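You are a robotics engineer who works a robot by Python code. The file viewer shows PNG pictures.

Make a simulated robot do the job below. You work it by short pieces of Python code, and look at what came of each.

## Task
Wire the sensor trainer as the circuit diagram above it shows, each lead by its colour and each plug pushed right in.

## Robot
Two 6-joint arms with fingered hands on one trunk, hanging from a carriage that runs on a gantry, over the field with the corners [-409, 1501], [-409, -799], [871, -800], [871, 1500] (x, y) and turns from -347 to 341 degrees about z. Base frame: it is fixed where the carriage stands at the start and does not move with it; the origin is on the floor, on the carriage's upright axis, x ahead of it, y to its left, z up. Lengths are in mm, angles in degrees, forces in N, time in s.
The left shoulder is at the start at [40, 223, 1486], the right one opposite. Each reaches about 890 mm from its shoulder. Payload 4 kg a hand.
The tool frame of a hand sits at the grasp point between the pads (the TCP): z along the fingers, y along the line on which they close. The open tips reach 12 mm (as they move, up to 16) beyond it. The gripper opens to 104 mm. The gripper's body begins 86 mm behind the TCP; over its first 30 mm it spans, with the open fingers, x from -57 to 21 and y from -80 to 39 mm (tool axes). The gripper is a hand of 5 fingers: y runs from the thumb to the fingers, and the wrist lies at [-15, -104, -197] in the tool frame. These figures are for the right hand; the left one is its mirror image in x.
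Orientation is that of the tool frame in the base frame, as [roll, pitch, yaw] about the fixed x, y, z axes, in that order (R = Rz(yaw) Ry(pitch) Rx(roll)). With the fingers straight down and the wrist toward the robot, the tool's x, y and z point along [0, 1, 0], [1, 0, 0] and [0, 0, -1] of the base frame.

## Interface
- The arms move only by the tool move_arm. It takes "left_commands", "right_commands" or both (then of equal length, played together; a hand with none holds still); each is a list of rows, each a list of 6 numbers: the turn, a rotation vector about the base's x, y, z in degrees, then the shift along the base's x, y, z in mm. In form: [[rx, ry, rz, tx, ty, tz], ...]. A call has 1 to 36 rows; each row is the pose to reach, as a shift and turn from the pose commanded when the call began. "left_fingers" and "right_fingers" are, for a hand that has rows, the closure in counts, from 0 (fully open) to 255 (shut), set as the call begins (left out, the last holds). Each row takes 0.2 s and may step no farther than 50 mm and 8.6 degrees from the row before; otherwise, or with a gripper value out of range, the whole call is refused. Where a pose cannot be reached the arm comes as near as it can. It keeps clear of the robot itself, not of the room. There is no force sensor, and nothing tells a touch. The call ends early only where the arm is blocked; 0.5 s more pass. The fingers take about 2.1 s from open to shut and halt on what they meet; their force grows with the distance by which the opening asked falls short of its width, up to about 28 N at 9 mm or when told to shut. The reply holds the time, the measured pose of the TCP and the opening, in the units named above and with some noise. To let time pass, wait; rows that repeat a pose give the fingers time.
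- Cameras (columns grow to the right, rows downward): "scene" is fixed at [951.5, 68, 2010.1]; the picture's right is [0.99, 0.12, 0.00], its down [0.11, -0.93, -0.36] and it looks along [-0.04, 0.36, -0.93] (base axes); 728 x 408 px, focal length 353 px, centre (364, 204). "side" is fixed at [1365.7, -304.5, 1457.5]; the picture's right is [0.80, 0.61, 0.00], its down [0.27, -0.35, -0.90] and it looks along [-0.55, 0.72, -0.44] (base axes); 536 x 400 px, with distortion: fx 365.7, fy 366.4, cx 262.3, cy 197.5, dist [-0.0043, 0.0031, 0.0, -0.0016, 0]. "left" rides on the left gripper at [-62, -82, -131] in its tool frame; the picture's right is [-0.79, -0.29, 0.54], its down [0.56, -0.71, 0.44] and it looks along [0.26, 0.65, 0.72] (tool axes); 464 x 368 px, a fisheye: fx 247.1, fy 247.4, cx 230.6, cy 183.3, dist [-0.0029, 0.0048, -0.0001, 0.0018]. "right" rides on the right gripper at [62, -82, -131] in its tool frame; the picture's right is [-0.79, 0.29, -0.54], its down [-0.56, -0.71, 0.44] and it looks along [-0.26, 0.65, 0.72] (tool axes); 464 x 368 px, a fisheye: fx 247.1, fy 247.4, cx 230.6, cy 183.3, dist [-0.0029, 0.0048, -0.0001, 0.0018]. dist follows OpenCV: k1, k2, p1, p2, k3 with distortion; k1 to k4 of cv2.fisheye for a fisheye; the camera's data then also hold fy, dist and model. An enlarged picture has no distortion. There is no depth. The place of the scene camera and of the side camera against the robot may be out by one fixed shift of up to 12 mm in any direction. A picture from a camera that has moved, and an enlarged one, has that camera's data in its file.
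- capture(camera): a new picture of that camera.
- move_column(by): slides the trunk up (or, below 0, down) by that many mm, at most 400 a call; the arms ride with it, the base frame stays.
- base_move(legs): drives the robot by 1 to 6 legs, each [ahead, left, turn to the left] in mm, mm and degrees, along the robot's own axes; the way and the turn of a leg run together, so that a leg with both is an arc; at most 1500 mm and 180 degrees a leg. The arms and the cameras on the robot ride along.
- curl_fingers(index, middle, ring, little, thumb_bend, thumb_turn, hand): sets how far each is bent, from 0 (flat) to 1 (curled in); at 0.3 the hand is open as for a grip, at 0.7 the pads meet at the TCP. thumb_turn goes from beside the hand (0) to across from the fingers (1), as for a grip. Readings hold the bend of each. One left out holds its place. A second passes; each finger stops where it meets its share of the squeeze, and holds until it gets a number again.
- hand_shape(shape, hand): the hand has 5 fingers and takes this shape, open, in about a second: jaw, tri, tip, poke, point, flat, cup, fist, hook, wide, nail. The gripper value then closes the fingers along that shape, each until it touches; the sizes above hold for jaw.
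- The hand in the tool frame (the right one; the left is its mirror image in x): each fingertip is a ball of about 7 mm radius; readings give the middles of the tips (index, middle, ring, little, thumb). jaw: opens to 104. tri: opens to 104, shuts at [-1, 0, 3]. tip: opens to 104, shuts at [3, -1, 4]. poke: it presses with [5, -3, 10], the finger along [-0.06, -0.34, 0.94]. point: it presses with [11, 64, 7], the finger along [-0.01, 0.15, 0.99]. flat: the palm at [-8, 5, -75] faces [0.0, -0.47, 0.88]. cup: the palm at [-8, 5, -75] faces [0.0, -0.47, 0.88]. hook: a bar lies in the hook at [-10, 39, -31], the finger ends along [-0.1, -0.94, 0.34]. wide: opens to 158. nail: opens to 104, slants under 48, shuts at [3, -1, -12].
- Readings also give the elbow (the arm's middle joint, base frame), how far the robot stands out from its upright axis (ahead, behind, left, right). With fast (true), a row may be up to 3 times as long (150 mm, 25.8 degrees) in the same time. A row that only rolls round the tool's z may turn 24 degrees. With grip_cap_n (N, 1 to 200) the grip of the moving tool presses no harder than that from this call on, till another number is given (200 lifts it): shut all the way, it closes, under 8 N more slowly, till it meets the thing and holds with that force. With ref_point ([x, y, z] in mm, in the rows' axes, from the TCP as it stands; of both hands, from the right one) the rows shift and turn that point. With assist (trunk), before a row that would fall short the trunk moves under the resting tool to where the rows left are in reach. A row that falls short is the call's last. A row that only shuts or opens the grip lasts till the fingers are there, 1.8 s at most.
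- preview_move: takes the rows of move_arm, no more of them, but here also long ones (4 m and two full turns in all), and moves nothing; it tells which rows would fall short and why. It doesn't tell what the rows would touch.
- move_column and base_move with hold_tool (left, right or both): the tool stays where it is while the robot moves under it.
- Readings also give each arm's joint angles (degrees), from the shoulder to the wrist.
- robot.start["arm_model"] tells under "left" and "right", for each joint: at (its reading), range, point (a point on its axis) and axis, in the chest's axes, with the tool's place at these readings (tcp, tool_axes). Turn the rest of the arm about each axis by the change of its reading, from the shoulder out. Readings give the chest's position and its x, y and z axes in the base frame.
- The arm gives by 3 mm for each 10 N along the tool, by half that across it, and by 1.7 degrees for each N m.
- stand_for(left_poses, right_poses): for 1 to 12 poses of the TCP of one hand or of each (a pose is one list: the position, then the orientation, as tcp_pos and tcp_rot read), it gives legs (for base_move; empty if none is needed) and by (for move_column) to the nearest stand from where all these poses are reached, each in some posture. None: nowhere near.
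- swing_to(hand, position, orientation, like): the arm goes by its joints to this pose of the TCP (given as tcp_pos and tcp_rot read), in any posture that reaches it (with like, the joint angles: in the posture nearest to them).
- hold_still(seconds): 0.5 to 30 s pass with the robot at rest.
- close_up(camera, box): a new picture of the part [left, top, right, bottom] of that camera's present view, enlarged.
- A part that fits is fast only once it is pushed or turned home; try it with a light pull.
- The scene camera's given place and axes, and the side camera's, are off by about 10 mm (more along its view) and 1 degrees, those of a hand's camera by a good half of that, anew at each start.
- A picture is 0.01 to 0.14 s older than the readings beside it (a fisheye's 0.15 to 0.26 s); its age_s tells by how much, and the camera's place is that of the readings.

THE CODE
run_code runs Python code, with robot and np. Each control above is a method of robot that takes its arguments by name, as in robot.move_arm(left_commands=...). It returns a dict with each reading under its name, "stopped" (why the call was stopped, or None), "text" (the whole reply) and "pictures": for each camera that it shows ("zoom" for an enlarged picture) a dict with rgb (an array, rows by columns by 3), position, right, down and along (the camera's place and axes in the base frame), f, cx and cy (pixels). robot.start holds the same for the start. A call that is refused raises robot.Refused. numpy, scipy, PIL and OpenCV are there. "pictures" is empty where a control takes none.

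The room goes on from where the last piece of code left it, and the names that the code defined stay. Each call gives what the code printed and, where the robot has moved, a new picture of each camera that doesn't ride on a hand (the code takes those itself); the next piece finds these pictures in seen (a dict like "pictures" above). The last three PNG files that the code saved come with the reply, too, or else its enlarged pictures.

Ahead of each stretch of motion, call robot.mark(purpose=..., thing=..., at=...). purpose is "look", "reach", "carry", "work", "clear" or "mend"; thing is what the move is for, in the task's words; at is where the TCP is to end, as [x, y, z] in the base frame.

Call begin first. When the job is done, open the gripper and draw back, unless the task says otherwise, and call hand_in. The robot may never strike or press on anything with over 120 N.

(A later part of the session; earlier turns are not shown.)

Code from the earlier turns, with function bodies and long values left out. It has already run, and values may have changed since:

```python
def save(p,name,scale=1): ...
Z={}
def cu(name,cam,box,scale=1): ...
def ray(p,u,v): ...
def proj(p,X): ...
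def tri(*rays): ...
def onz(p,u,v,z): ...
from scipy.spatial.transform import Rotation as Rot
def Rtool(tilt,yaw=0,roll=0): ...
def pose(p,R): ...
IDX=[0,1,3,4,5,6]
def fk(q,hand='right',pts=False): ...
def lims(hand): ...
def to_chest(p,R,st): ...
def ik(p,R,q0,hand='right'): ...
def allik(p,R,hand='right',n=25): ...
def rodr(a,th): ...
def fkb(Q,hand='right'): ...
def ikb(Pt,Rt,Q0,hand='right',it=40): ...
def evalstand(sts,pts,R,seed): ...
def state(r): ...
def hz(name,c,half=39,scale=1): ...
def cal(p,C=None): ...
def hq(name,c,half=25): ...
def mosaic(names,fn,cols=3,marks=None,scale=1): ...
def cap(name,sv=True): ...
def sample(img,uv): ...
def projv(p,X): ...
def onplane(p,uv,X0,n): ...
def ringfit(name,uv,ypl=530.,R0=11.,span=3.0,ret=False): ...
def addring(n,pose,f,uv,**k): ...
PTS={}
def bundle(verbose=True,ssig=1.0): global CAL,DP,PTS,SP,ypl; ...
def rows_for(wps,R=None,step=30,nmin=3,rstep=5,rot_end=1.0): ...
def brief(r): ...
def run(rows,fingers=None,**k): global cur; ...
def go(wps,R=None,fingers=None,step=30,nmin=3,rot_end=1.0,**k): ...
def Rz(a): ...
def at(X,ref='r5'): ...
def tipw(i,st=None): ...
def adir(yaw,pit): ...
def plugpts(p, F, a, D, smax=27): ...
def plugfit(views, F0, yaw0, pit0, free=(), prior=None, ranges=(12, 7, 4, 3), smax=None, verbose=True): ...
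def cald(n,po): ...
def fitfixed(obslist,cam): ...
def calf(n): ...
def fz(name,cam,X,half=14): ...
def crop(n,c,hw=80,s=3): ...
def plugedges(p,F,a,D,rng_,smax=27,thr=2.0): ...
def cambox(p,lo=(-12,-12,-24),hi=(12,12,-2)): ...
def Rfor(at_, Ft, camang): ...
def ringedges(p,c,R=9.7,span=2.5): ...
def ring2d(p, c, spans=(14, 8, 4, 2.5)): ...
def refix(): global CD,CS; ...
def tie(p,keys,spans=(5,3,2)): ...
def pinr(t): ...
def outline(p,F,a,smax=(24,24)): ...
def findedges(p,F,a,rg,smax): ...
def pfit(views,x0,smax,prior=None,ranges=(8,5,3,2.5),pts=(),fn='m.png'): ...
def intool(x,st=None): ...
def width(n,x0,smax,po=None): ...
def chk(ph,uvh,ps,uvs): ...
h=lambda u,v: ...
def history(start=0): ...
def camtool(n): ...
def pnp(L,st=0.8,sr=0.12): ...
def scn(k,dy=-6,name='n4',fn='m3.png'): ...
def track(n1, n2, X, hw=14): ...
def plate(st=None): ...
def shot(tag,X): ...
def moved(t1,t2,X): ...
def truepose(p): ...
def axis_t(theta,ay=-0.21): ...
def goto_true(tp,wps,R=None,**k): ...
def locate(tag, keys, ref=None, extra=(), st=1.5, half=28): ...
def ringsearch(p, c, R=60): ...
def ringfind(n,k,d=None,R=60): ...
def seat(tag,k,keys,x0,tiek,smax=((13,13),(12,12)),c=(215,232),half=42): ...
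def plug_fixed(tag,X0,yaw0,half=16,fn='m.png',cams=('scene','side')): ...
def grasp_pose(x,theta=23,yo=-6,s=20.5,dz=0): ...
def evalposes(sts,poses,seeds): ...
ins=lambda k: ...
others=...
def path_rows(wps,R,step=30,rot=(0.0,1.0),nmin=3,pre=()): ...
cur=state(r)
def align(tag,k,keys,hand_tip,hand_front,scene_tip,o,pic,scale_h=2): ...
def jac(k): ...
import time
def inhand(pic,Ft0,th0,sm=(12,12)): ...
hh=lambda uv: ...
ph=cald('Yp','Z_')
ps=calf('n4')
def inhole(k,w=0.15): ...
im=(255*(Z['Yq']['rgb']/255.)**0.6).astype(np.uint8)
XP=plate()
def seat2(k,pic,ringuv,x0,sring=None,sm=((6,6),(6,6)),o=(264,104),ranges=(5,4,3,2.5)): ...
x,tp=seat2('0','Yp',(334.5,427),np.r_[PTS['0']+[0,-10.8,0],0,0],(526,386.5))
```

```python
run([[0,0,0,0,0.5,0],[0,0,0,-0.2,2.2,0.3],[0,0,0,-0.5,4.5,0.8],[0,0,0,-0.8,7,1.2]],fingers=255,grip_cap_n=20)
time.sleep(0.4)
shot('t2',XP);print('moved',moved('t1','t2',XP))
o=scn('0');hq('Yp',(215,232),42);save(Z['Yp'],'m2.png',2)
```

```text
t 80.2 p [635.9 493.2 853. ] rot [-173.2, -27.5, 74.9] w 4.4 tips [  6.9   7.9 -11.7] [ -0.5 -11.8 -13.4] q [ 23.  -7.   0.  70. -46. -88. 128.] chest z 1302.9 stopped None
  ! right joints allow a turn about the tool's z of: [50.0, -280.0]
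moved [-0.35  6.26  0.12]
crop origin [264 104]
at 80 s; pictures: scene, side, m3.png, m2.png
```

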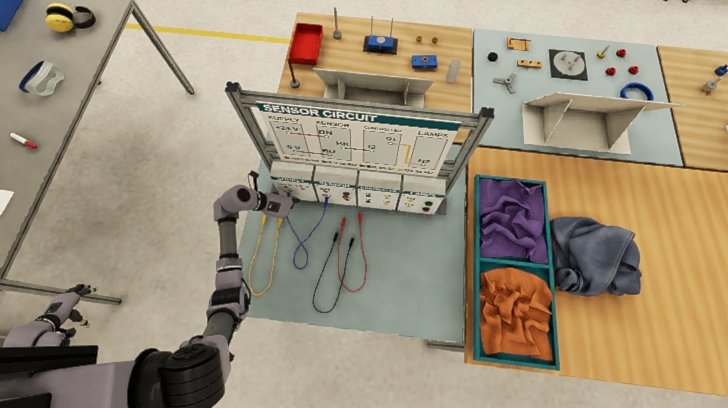

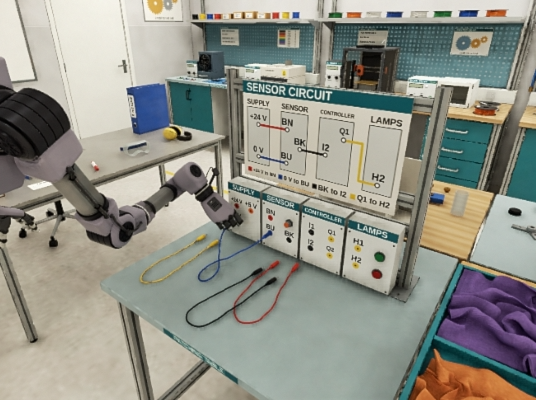

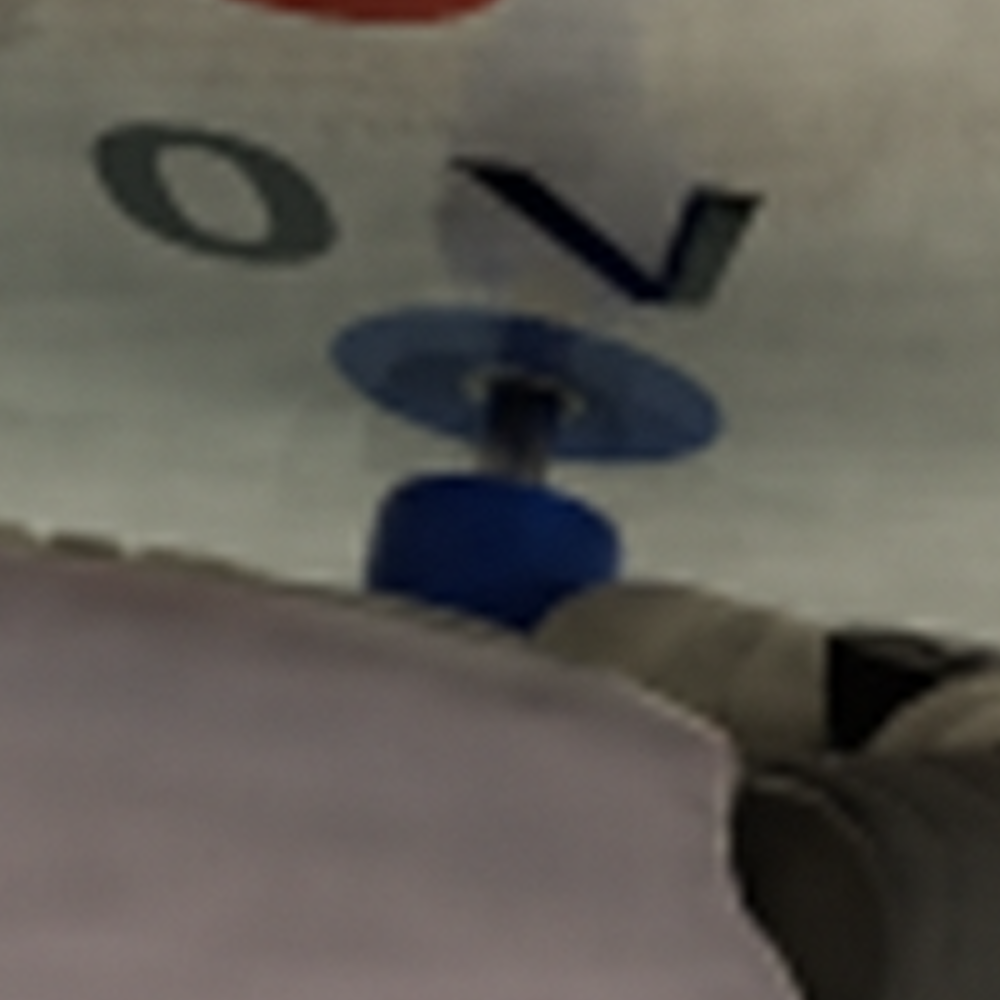

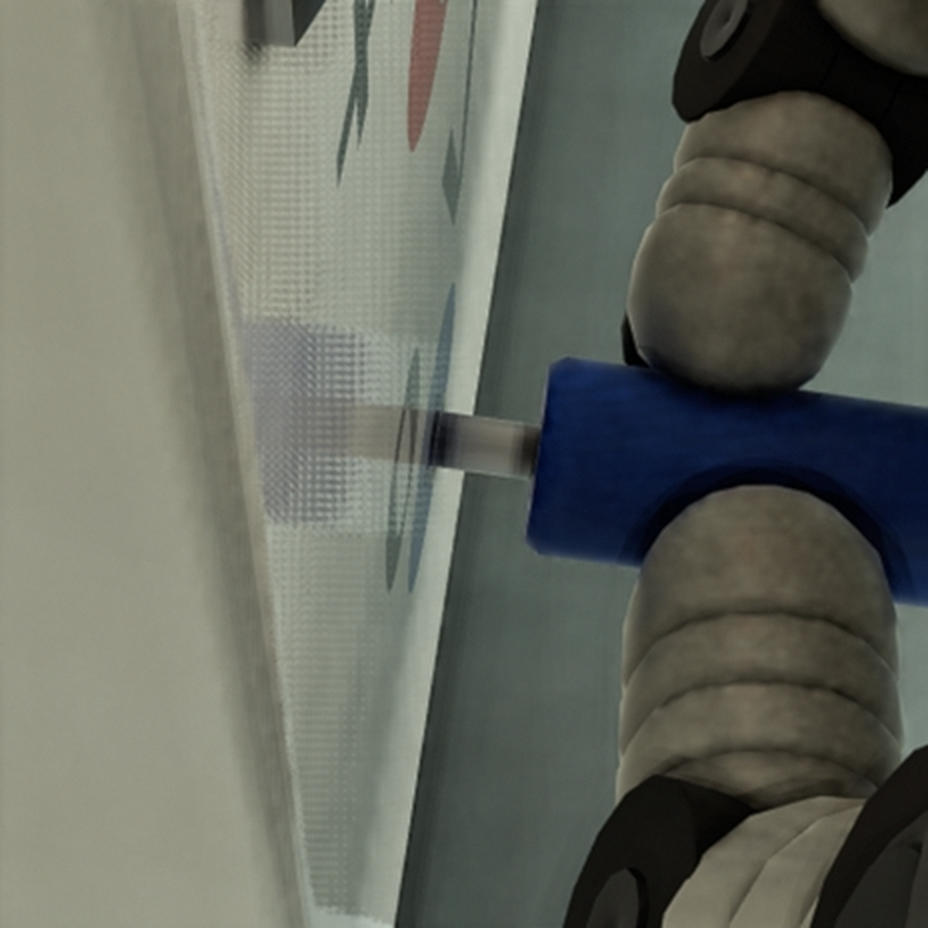

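```python
x,tp=seat2('0','Yp',(433,438),np.r_[PTS['0']+[0,-6.5,0],0,1],(526,386.5),ranges=(4,3,2.5))
if abs(x[4])<4.5 and abs(x[3])<4:
    up=1.3+max(0,x[4]-0.5)*0.3
    run([[0,0,0,-0.2,1.6,0.4*up],[0,0,0,-0.5,4,0.7*up],[0,0,0,-0.8,6.2,0.9*up],[0,0,0,-1.0,7.8,up]])
    time.sleep(0.4)
    shot('t3',XP);print('moved',moved('t2','t3',XP))
    o=scn('0');hq('Yp',(215,232),42);save(Z['Yp'],'m2.png',2)
```

```text
pnp [-1.13, 0.33, -0.17] [-0.0, -0.01, 0.0] res [-0.0, 0.0, -0.6, 0.2, -0.1, -0.0, -0.1, 0.0]
F [637.98, 506.63, 858.09] yaw/pitch [0.6, 1.7] tip [637.84, 520.57, 858.5] [(43, 37, 0.46), (43, 40, 0.42)]
true [636.01 495.96 852.48] reading [635.9 493.2 853. ] gap 6.73 cam [ 573.66  504.91 1008.61]
in tool F [12.19, -0.88, 0.13] axis [0.866, -0.221, 0.448] theta 27.4 pinch [3.5, 1.33, -4.36]
t 81.3 p [634.4 497.3 853.4] rot [-173.4, -27.3, 74.8] w 4.2 tips [  6.9   7.9 -11.7] [ -1.2 -12.  -14.1] q [ 24.  -6.   0.  69. -46. -88. 129.] chest z 1304.2 stopped None
  ! right joints allow a turn about the tool's z of: [50.0, -280.0]
moved [-1.04  3.46  0.61]
crop origin [264 104]
at 81 s; pictures: scene, side, m.png, m3.png, m2.png
```

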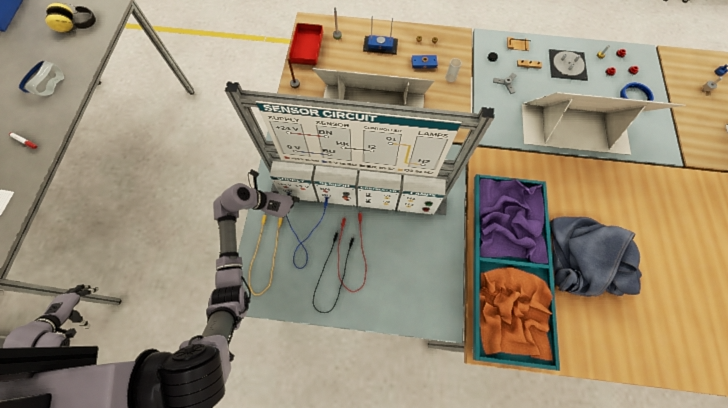

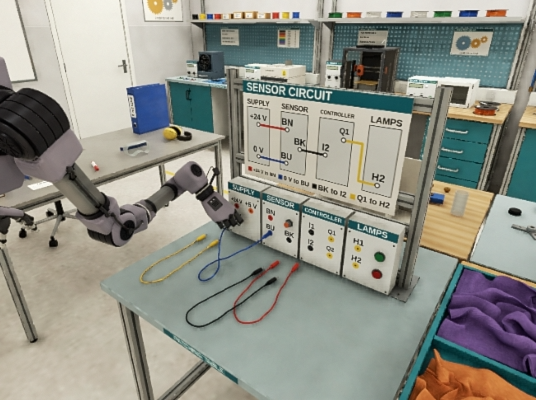

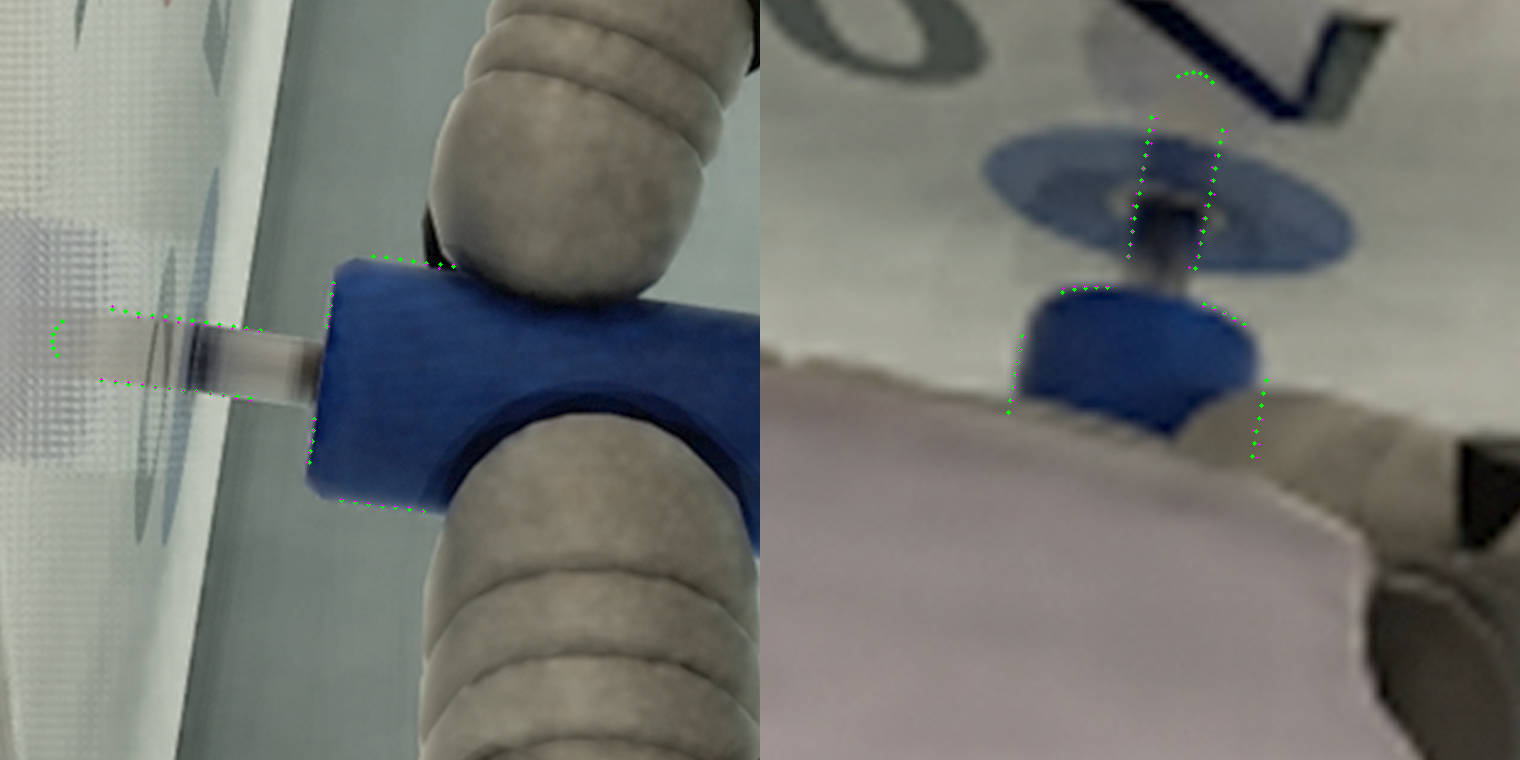

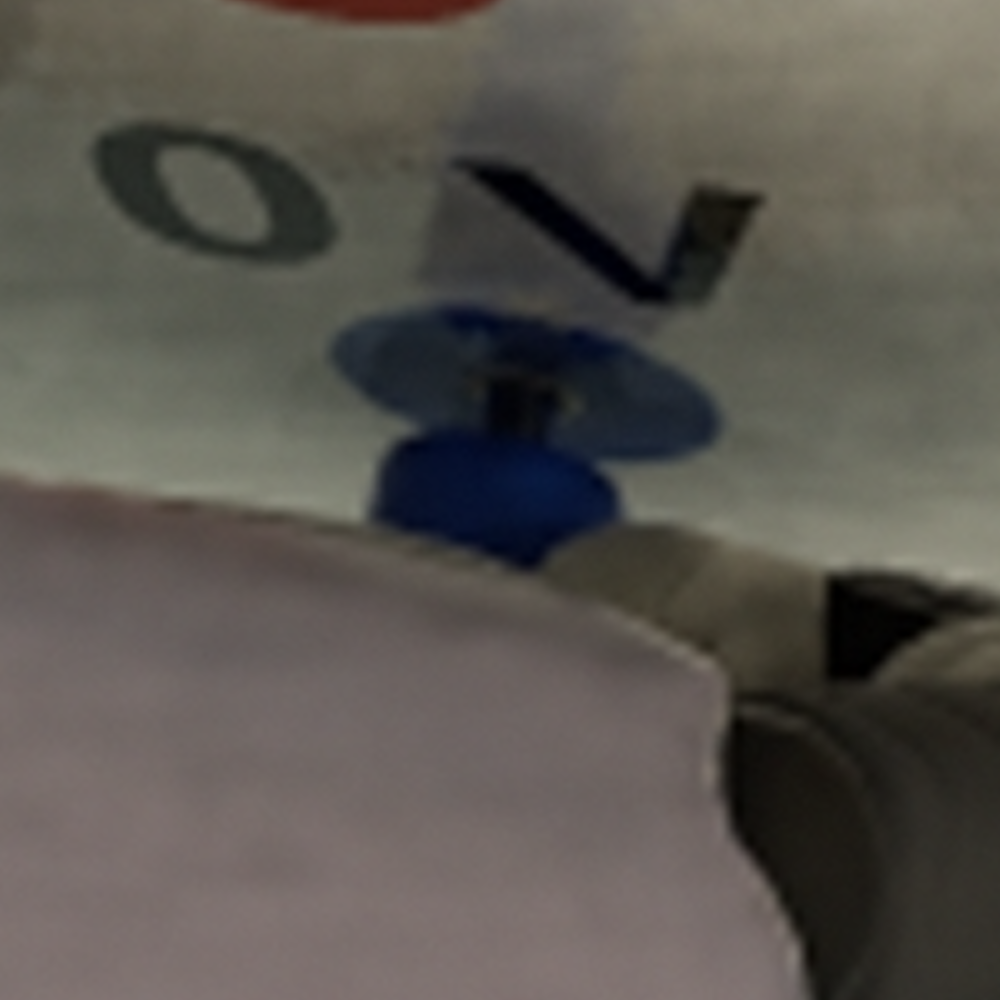

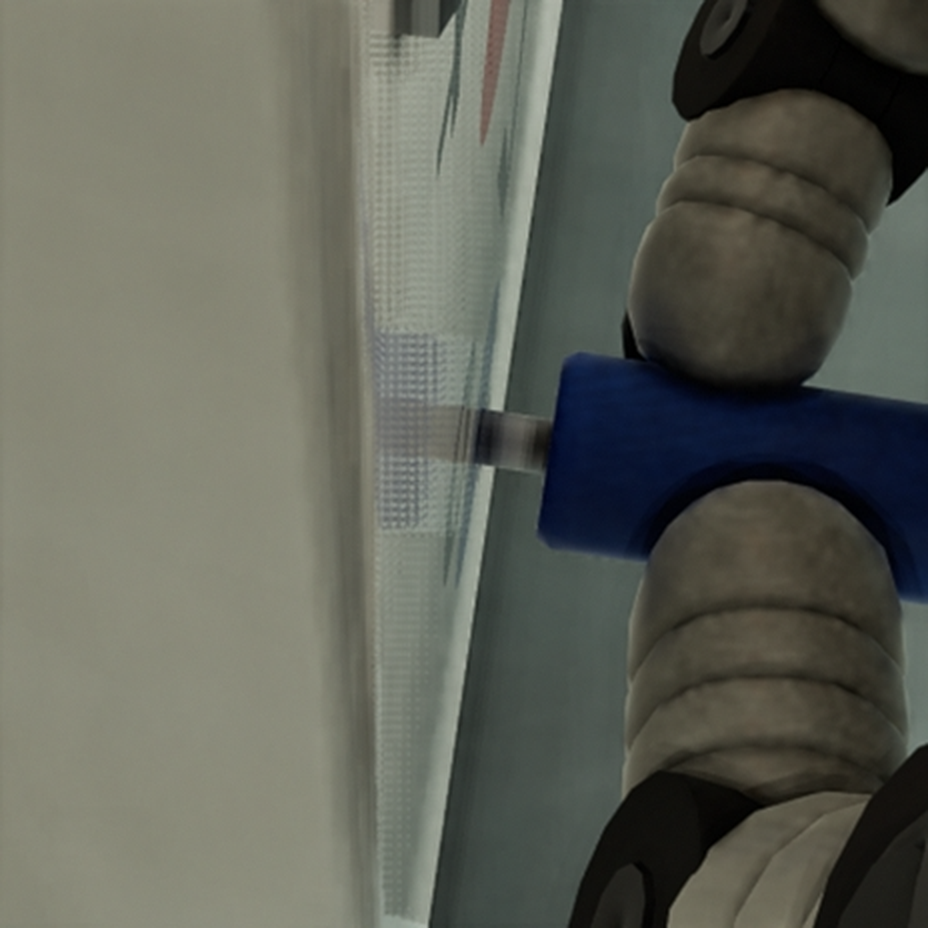

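```python
run([[0,0,0,0,1.5,0.4],[0,0,0,-0.1,3.5,0.9],[0,0,0,-0.2,5.5,1.4],[0,0,0,-0.3,7.5,1.8]],fingers=255,grip_cap_n=24)
time.sleep(0.4)
shot('t4',XP);print('moved',moved('t3','t4',XP))
o=scn('0');hq('Yp',(215,232),42);save(Z['Yp'],'m2.png',2)
```

```text
t 82.3 p [635.8 501.3 855.2] rot [-173.5, -27.2, 74.7] w 3.5 tips [  7.8   9.5 -10.1] [ -1.1 -11.  -13.3] q [ 26.  -6.   0.  67. -45. -88. 129.] chest z 1304.1 stopped None
  ! right joints allow a turn about the tool's z of: [50.0, -280.0]
moved [-0.08  5.71  1.28]
crop origin [264 104]
at 82 s; pictures: scene, side, m3.png, m2.png
```

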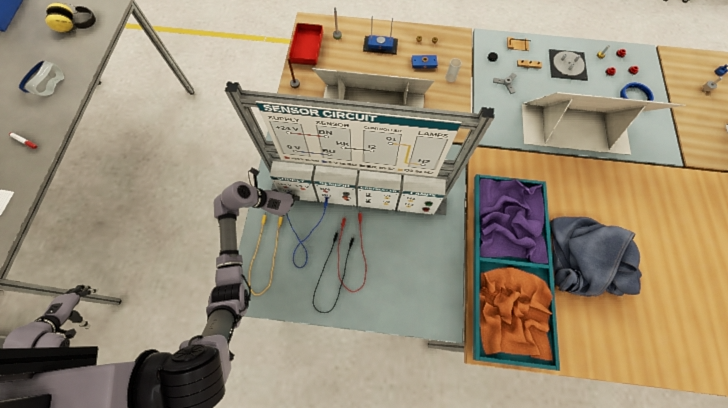

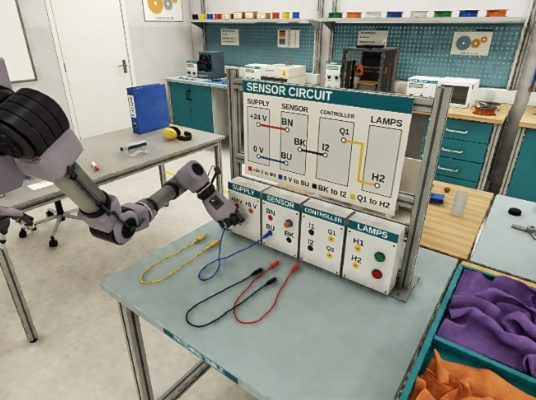

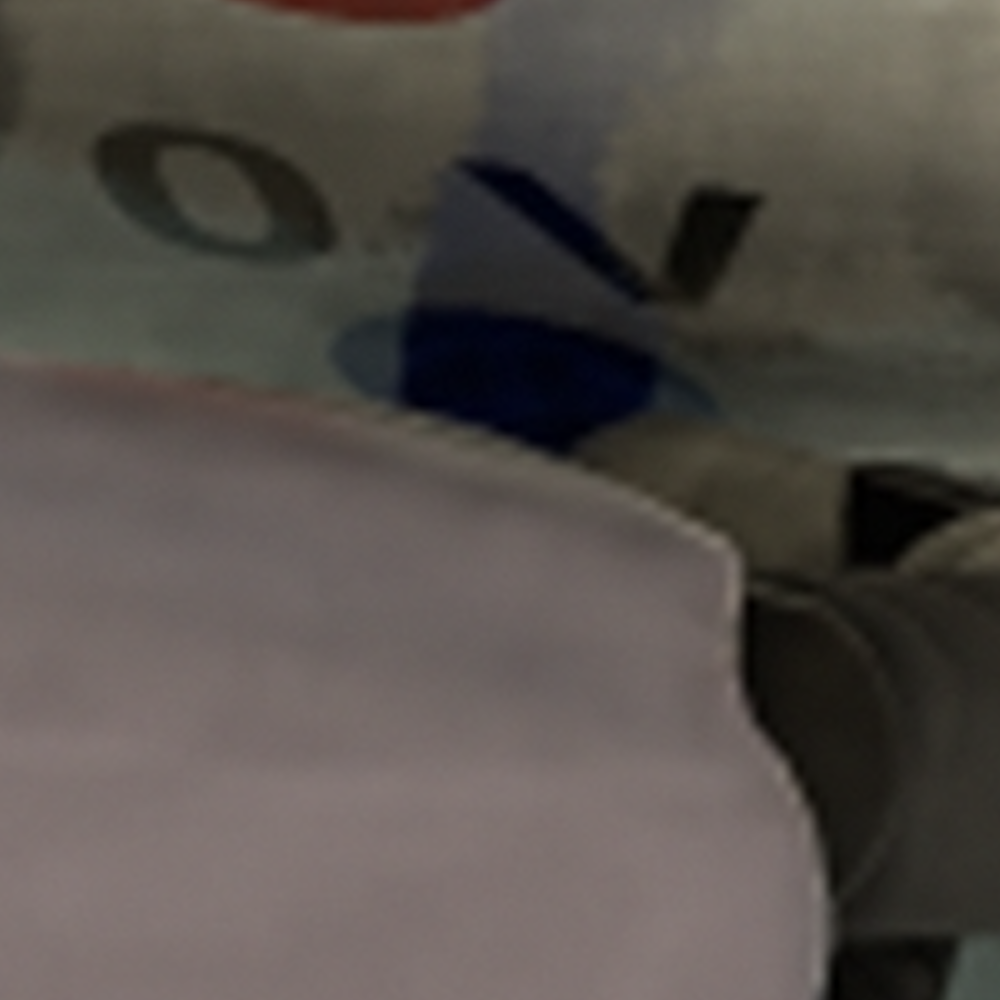

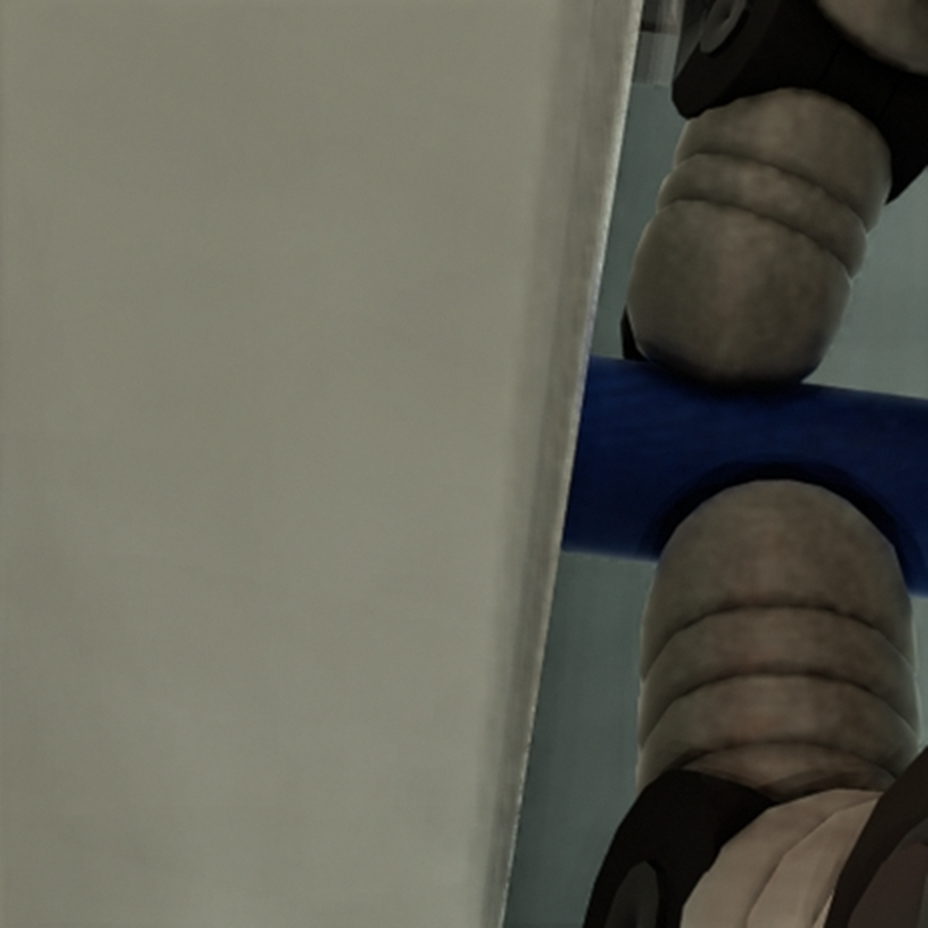

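```python
robot.mark(purpose='work',thing='light pull on the blue plug in 0 V',at=[636,498,853])
run([[0,0,0,0.6,-3,-1.2],[0,0,0,1.2,-6.5,-2.6],[0,0,0,1.6,-9,-3.4],[0,0,0,1.8,-11,-3.8]])
time.sleep(0.4)
shot('t5',XP);print('moved',moved('t4','t5',XP))
o=scn('0');hq('Yp',(215,232),42);save(Z['Yp'],'m2.png',2)
```

```text
t 83.4 p [635.4 500.8 854.3] rot [-173.1, -27.6, 74.9] w 3.4 tips [  6.8   8.3 -10.3] [  0.4 -12.2 -13. ] q [ 24.  -6.   0.  68. -45. -88. 129.] chest z 1303.7 stopped None
  ! right joints allow a turn about the tool's z of: [50.0, -280.0]
moved [ 0.82 -2.07 -1.05]
crop origin [264 104]
at 83 s; pictures: scene, side, m3.png, m2.png
```

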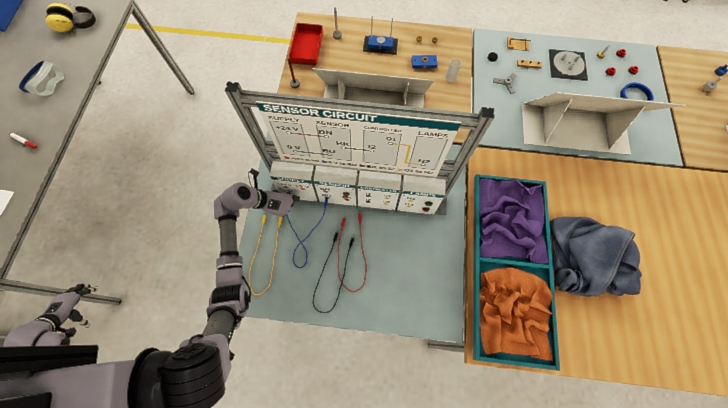

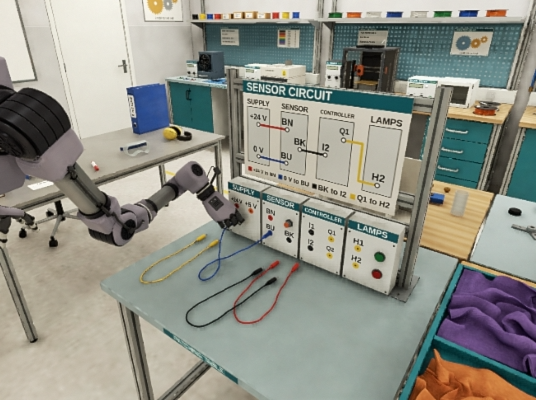

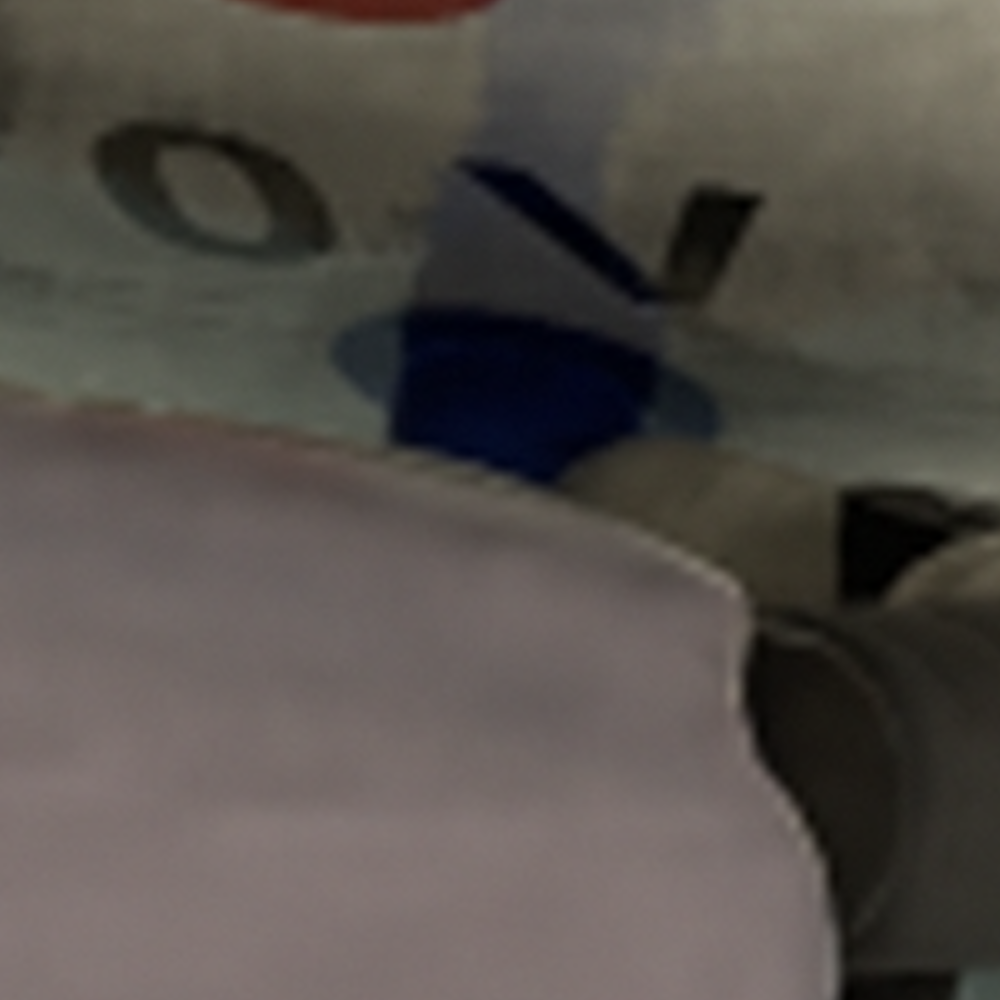

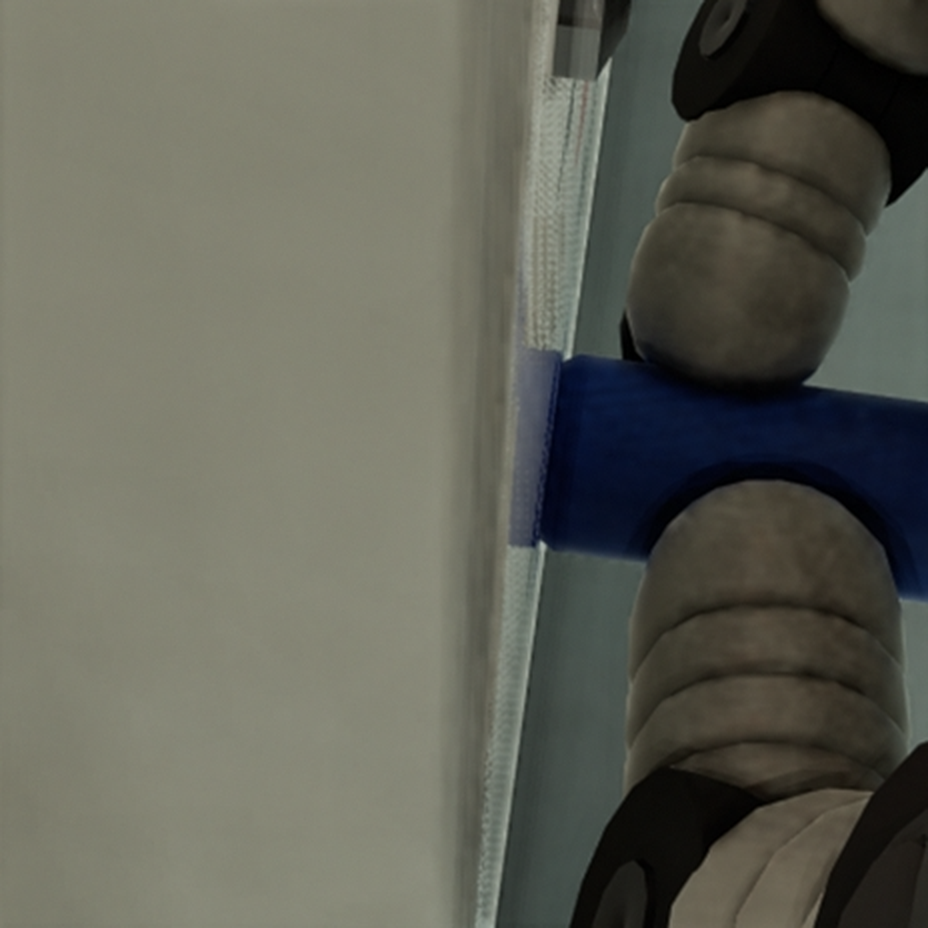

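```python
print(others)
def findplug(n,g,ranges=(8,5,3,2.5),fn='m.png'):
    x0=np.array([g[0],g[1],803.4,g[2],0.]);fz(n,'scene',x0[:3]-8*adir(g[2],0),20);p=calf(n);p['skip']=(1,)
    return pfit([p],x0,[(26,26)],prior=lambda x:[(x[2]-803.4)/0.02,x[4]/0.05],ranges=ranges,fn=fn)
xR1=findplug('pr1',(844.5,457.5,-4),fn='m1.png');xR2=findplug('pr2',(898,485.3,7.8),fn='m2.png')
cu('ov','scene',[240,180,450,330],2)
```

```text
{'R1': [844.5, 457.5, 803.4, -4, 0], 'R2': [898, 485.3, 803.4, 7.7, 0], 'K1': [824, 400.5, 803.4, -9, 0], 'K2': [883, 389, 803.4, -4, 0], 'Y1': [551, 436, 803.4, 0, 0], 'Y2': [611, 436, 803.4, 0, 0]}
F [843.06, 456.63, 803.4] yaw/pitch [-3.7, -0.0] tip [843.95, 470.55, 803.4] [(71, 69, 0.38)]
F [898.02, 485.4, 803.4] yaw/pitch [8.1, -0.0] tip [896.04, 499.21, 803.4] [(86, 86, 0.37)]
ov (408, 728, 3) 961.1 415.7 65.3
at 83 s; pictures: m1.png, m2.png, ov.png
```

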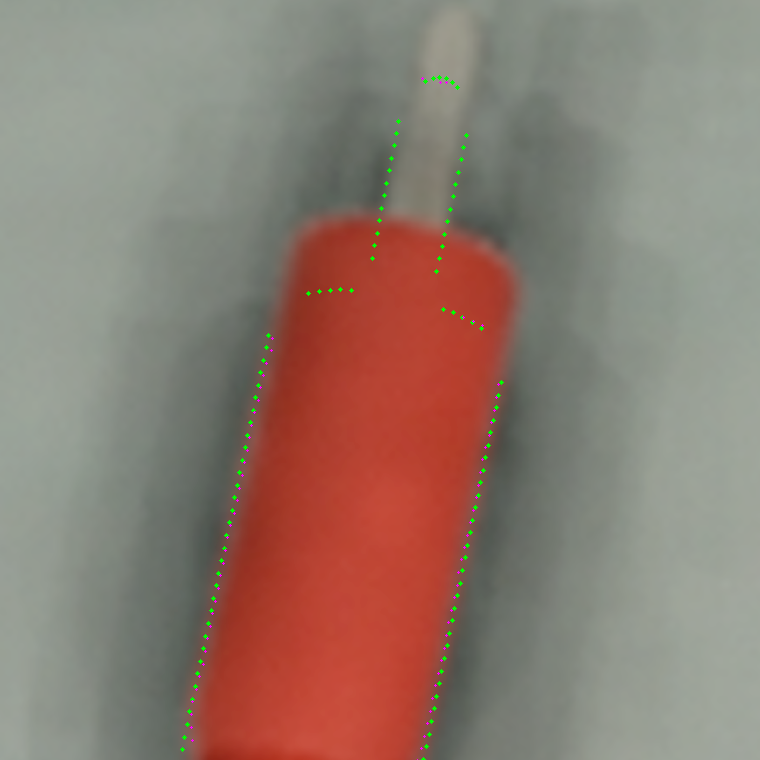

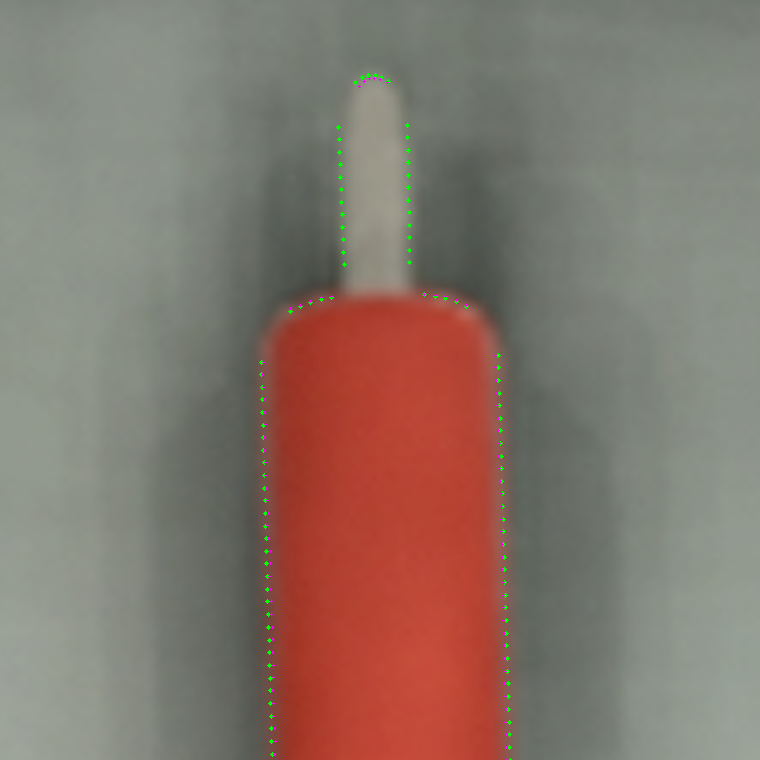

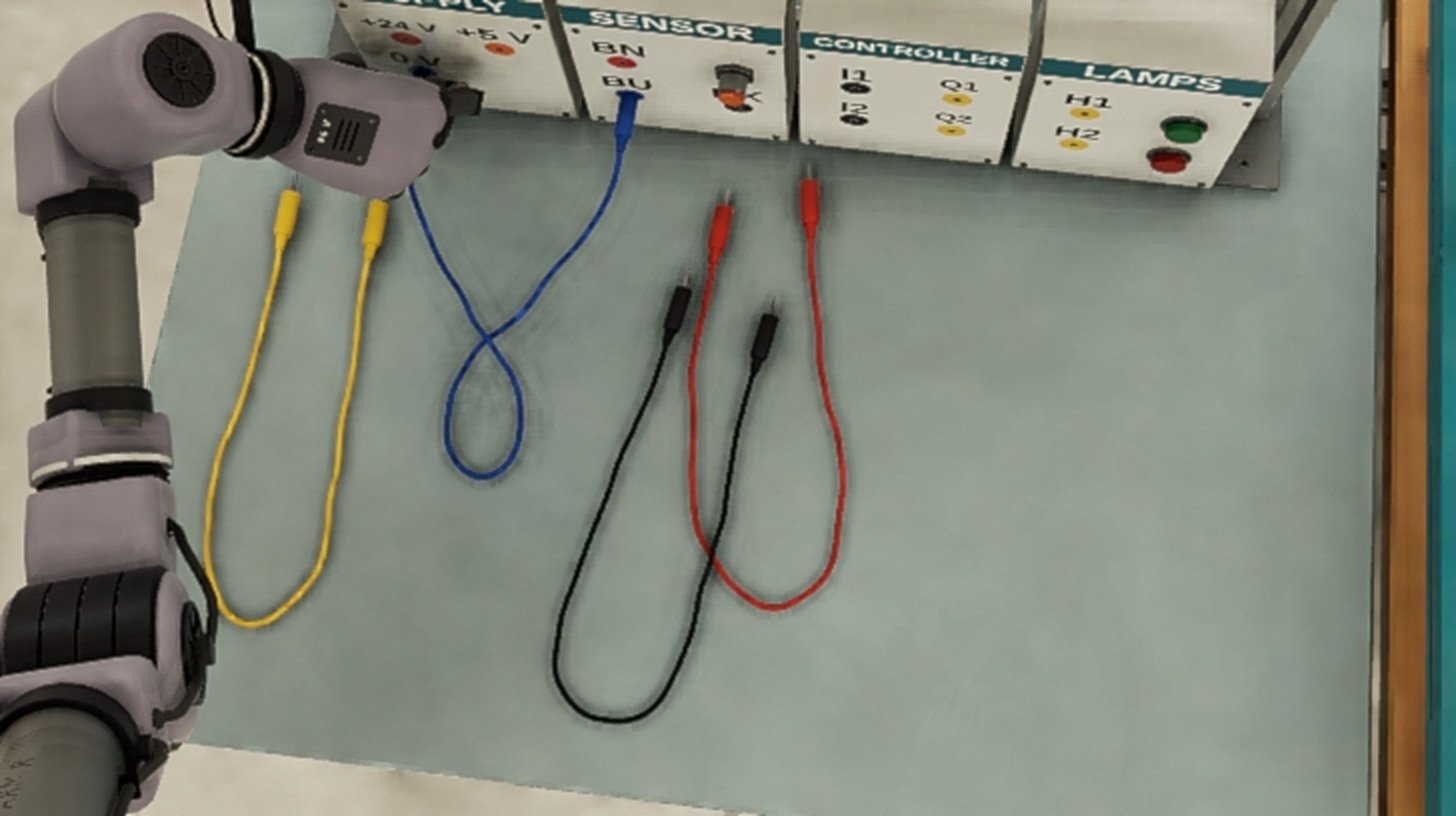

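```python
xR1=findplug('pr1',(843.3,460.6,-3.7),fn='m1.png')
Th,Rh=grasp_pose(xR1,theta=24,yo=-7,s=20,dz=28);print(Th,Rot.from_matrix(Rh).as_euler('xyz',degrees=True))
c0=cur['p'].copy()
rows=path_rows([c0+[0,-10,18],c0+[25,-40,42],[740,435,897],Th+[-25,0,45],Th],Rh,step=32,rot=(0.2,0.9))
print(np.array(rows).round(1));print(robot.preview_move(right_commands=rows)['text'][:600])
Ft=np.array([20,-3.3,-2]);
def standoff(k,d=14,camang=18,theta=21,Ft=Ft):
    R=Rfor(axis_t(theta,-0.22),Ft,camang);return PTS[k]-[0,13.95+d,0]-R@Ft,R
poses=[grasp_pose(xR1,24,-7,20,-1.3),standoff('24'),standoff('24',-24),grasp_pose(xR2,24,-7,20,-1.3),standoff('BN'),standoff('BN',-24)]
```

```text
F [843.43, 460.72, 803.4] yaw/pitch [-4.0, -0.0] tip [844.39, 474.64, 803.4] [(86, 85, 0.38)]
[840.41 441.42 821.75] [-175.66  -22.94   77.34]
[[ -0.   -0.    0.    0.   -5.9  12. ]
 [ -0.   -0.    0.    2.2 -16.9  25.6]
 [ -0.2  -0.    0.1  16.7 -33.6  39.5]
 [ -0.7  -0.2   0.2  36.8 -46.7  42.2]
 [ -1.3  -0.3   0.4  64.9 -58.4  42.6]
 [ -2.1  -0.5   0.5  96.3 -65.4  42.7]
 [ -2.9  -0.6   0.8 126.3 -64.7  39.6]
 [ -3.6  -0.8   1.  155.7 -61.4  28.3]
 [ -4.3  -1.    1.1 177.8 -59.4  14.3]
 [ -4.8  -1.1   1.3 191.6 -59.4  -1.6]
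 [ -5.1  -1.1   1.3 200.4 -59.4 -19.2]
 [ -5.1  -1.1   1.3 205.  -59.4 -32.5]]
every row is in reach
right fingertips at the last pose, as now bent (base frame): [[850.0, 441.0, 833.0], [835.0, 408.0, 871.0], [831.0, 390.0, 872.0], [824.0, 375.0, 870.0], [829.0, 437.0, 834.0]]
at 83 s; pictures: scene, side, m1.png
```

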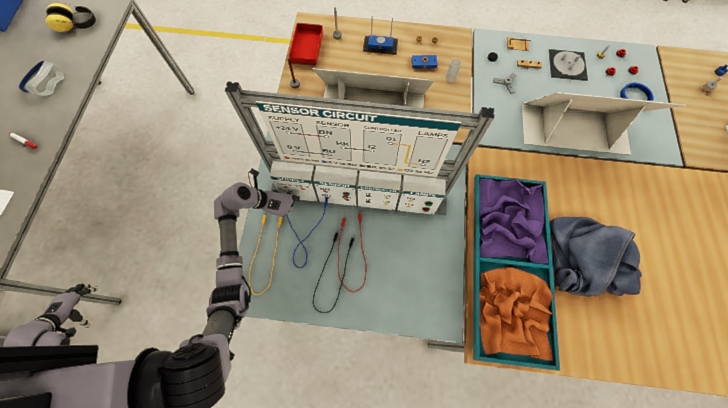

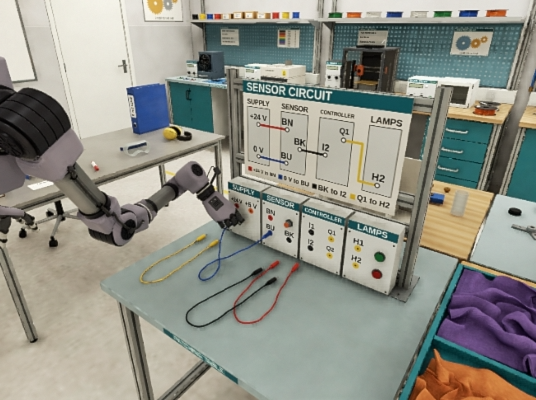

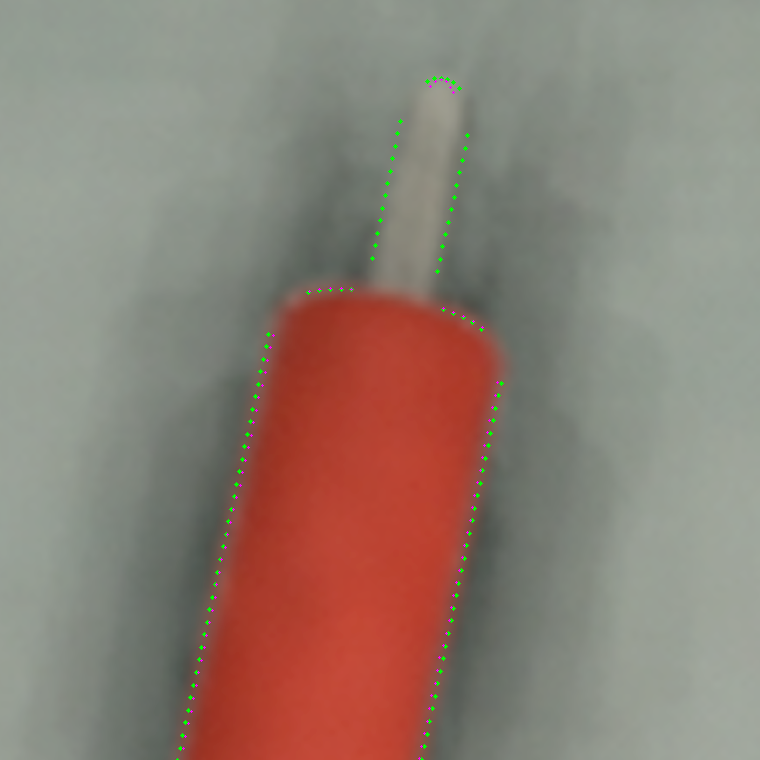

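```python
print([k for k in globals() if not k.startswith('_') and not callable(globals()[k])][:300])
st0=(442.9,-139,104,1303.7)
Q,mg,s_=evalposes([st0],poses,[cur['q'][IDX]]);print(Q[0].round(0),mg.round(0))
fz('hs','side',cur['p']+[15,-25,25],42);save(Z['hs'],'m1.png',2)
cap('hc',False);save(Z['hc'],'m2.png',2)
print([k for k in Z])
```

```text
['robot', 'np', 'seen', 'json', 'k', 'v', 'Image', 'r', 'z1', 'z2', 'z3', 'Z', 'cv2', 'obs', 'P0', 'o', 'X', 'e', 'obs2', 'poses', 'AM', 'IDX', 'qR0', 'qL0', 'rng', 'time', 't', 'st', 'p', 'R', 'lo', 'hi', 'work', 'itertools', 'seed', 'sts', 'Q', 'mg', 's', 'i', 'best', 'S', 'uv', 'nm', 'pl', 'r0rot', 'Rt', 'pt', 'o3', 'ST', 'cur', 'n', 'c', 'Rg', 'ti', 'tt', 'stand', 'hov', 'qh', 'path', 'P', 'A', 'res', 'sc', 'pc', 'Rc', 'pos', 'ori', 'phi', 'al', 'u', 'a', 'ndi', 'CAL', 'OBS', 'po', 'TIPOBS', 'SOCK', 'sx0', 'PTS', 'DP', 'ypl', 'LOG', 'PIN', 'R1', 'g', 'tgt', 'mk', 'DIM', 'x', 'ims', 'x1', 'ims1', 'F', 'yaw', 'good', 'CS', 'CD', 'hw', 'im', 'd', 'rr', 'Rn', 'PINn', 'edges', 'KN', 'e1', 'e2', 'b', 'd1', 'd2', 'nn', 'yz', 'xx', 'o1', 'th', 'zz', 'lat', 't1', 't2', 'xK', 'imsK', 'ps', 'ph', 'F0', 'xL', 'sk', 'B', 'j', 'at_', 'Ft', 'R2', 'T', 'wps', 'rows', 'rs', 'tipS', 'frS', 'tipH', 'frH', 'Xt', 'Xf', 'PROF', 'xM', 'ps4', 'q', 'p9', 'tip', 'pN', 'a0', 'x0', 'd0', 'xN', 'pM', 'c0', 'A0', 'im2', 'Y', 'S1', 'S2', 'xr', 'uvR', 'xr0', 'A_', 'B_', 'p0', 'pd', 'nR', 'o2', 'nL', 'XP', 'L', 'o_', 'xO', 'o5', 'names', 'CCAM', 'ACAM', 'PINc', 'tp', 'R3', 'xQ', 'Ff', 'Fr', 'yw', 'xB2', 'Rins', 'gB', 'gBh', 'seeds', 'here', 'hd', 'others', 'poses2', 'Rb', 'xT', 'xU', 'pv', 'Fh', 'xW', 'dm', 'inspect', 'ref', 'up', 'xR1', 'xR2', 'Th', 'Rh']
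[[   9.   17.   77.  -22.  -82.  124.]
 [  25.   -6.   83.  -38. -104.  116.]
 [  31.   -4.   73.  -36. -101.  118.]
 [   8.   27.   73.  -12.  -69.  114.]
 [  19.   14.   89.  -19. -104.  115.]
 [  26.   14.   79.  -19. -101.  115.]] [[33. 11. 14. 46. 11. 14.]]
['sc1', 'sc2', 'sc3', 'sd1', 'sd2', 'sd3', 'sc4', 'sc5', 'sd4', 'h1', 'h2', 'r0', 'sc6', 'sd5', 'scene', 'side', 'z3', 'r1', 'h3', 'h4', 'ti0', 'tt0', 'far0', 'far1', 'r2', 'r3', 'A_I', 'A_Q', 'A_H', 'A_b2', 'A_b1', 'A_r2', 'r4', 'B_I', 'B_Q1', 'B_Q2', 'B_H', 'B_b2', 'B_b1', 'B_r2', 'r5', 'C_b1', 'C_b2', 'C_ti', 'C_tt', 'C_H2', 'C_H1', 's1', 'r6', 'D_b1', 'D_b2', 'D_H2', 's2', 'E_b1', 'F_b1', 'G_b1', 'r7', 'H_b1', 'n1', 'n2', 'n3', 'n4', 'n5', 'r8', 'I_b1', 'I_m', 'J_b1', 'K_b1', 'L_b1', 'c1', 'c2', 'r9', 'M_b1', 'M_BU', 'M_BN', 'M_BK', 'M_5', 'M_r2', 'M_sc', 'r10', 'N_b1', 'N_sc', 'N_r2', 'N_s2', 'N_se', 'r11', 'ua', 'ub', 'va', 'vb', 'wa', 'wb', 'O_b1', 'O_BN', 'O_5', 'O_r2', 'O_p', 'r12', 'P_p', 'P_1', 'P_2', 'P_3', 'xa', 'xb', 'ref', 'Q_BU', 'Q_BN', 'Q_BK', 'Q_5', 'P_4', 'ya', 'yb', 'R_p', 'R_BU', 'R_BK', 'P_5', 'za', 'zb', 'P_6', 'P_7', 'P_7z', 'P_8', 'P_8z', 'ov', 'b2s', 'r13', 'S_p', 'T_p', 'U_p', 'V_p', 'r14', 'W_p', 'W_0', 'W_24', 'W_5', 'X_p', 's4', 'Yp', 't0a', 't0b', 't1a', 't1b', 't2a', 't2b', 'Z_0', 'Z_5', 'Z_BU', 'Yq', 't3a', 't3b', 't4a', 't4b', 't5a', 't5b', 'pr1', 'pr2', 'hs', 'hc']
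at 83 s; pictures: m1.png, m2.png
```

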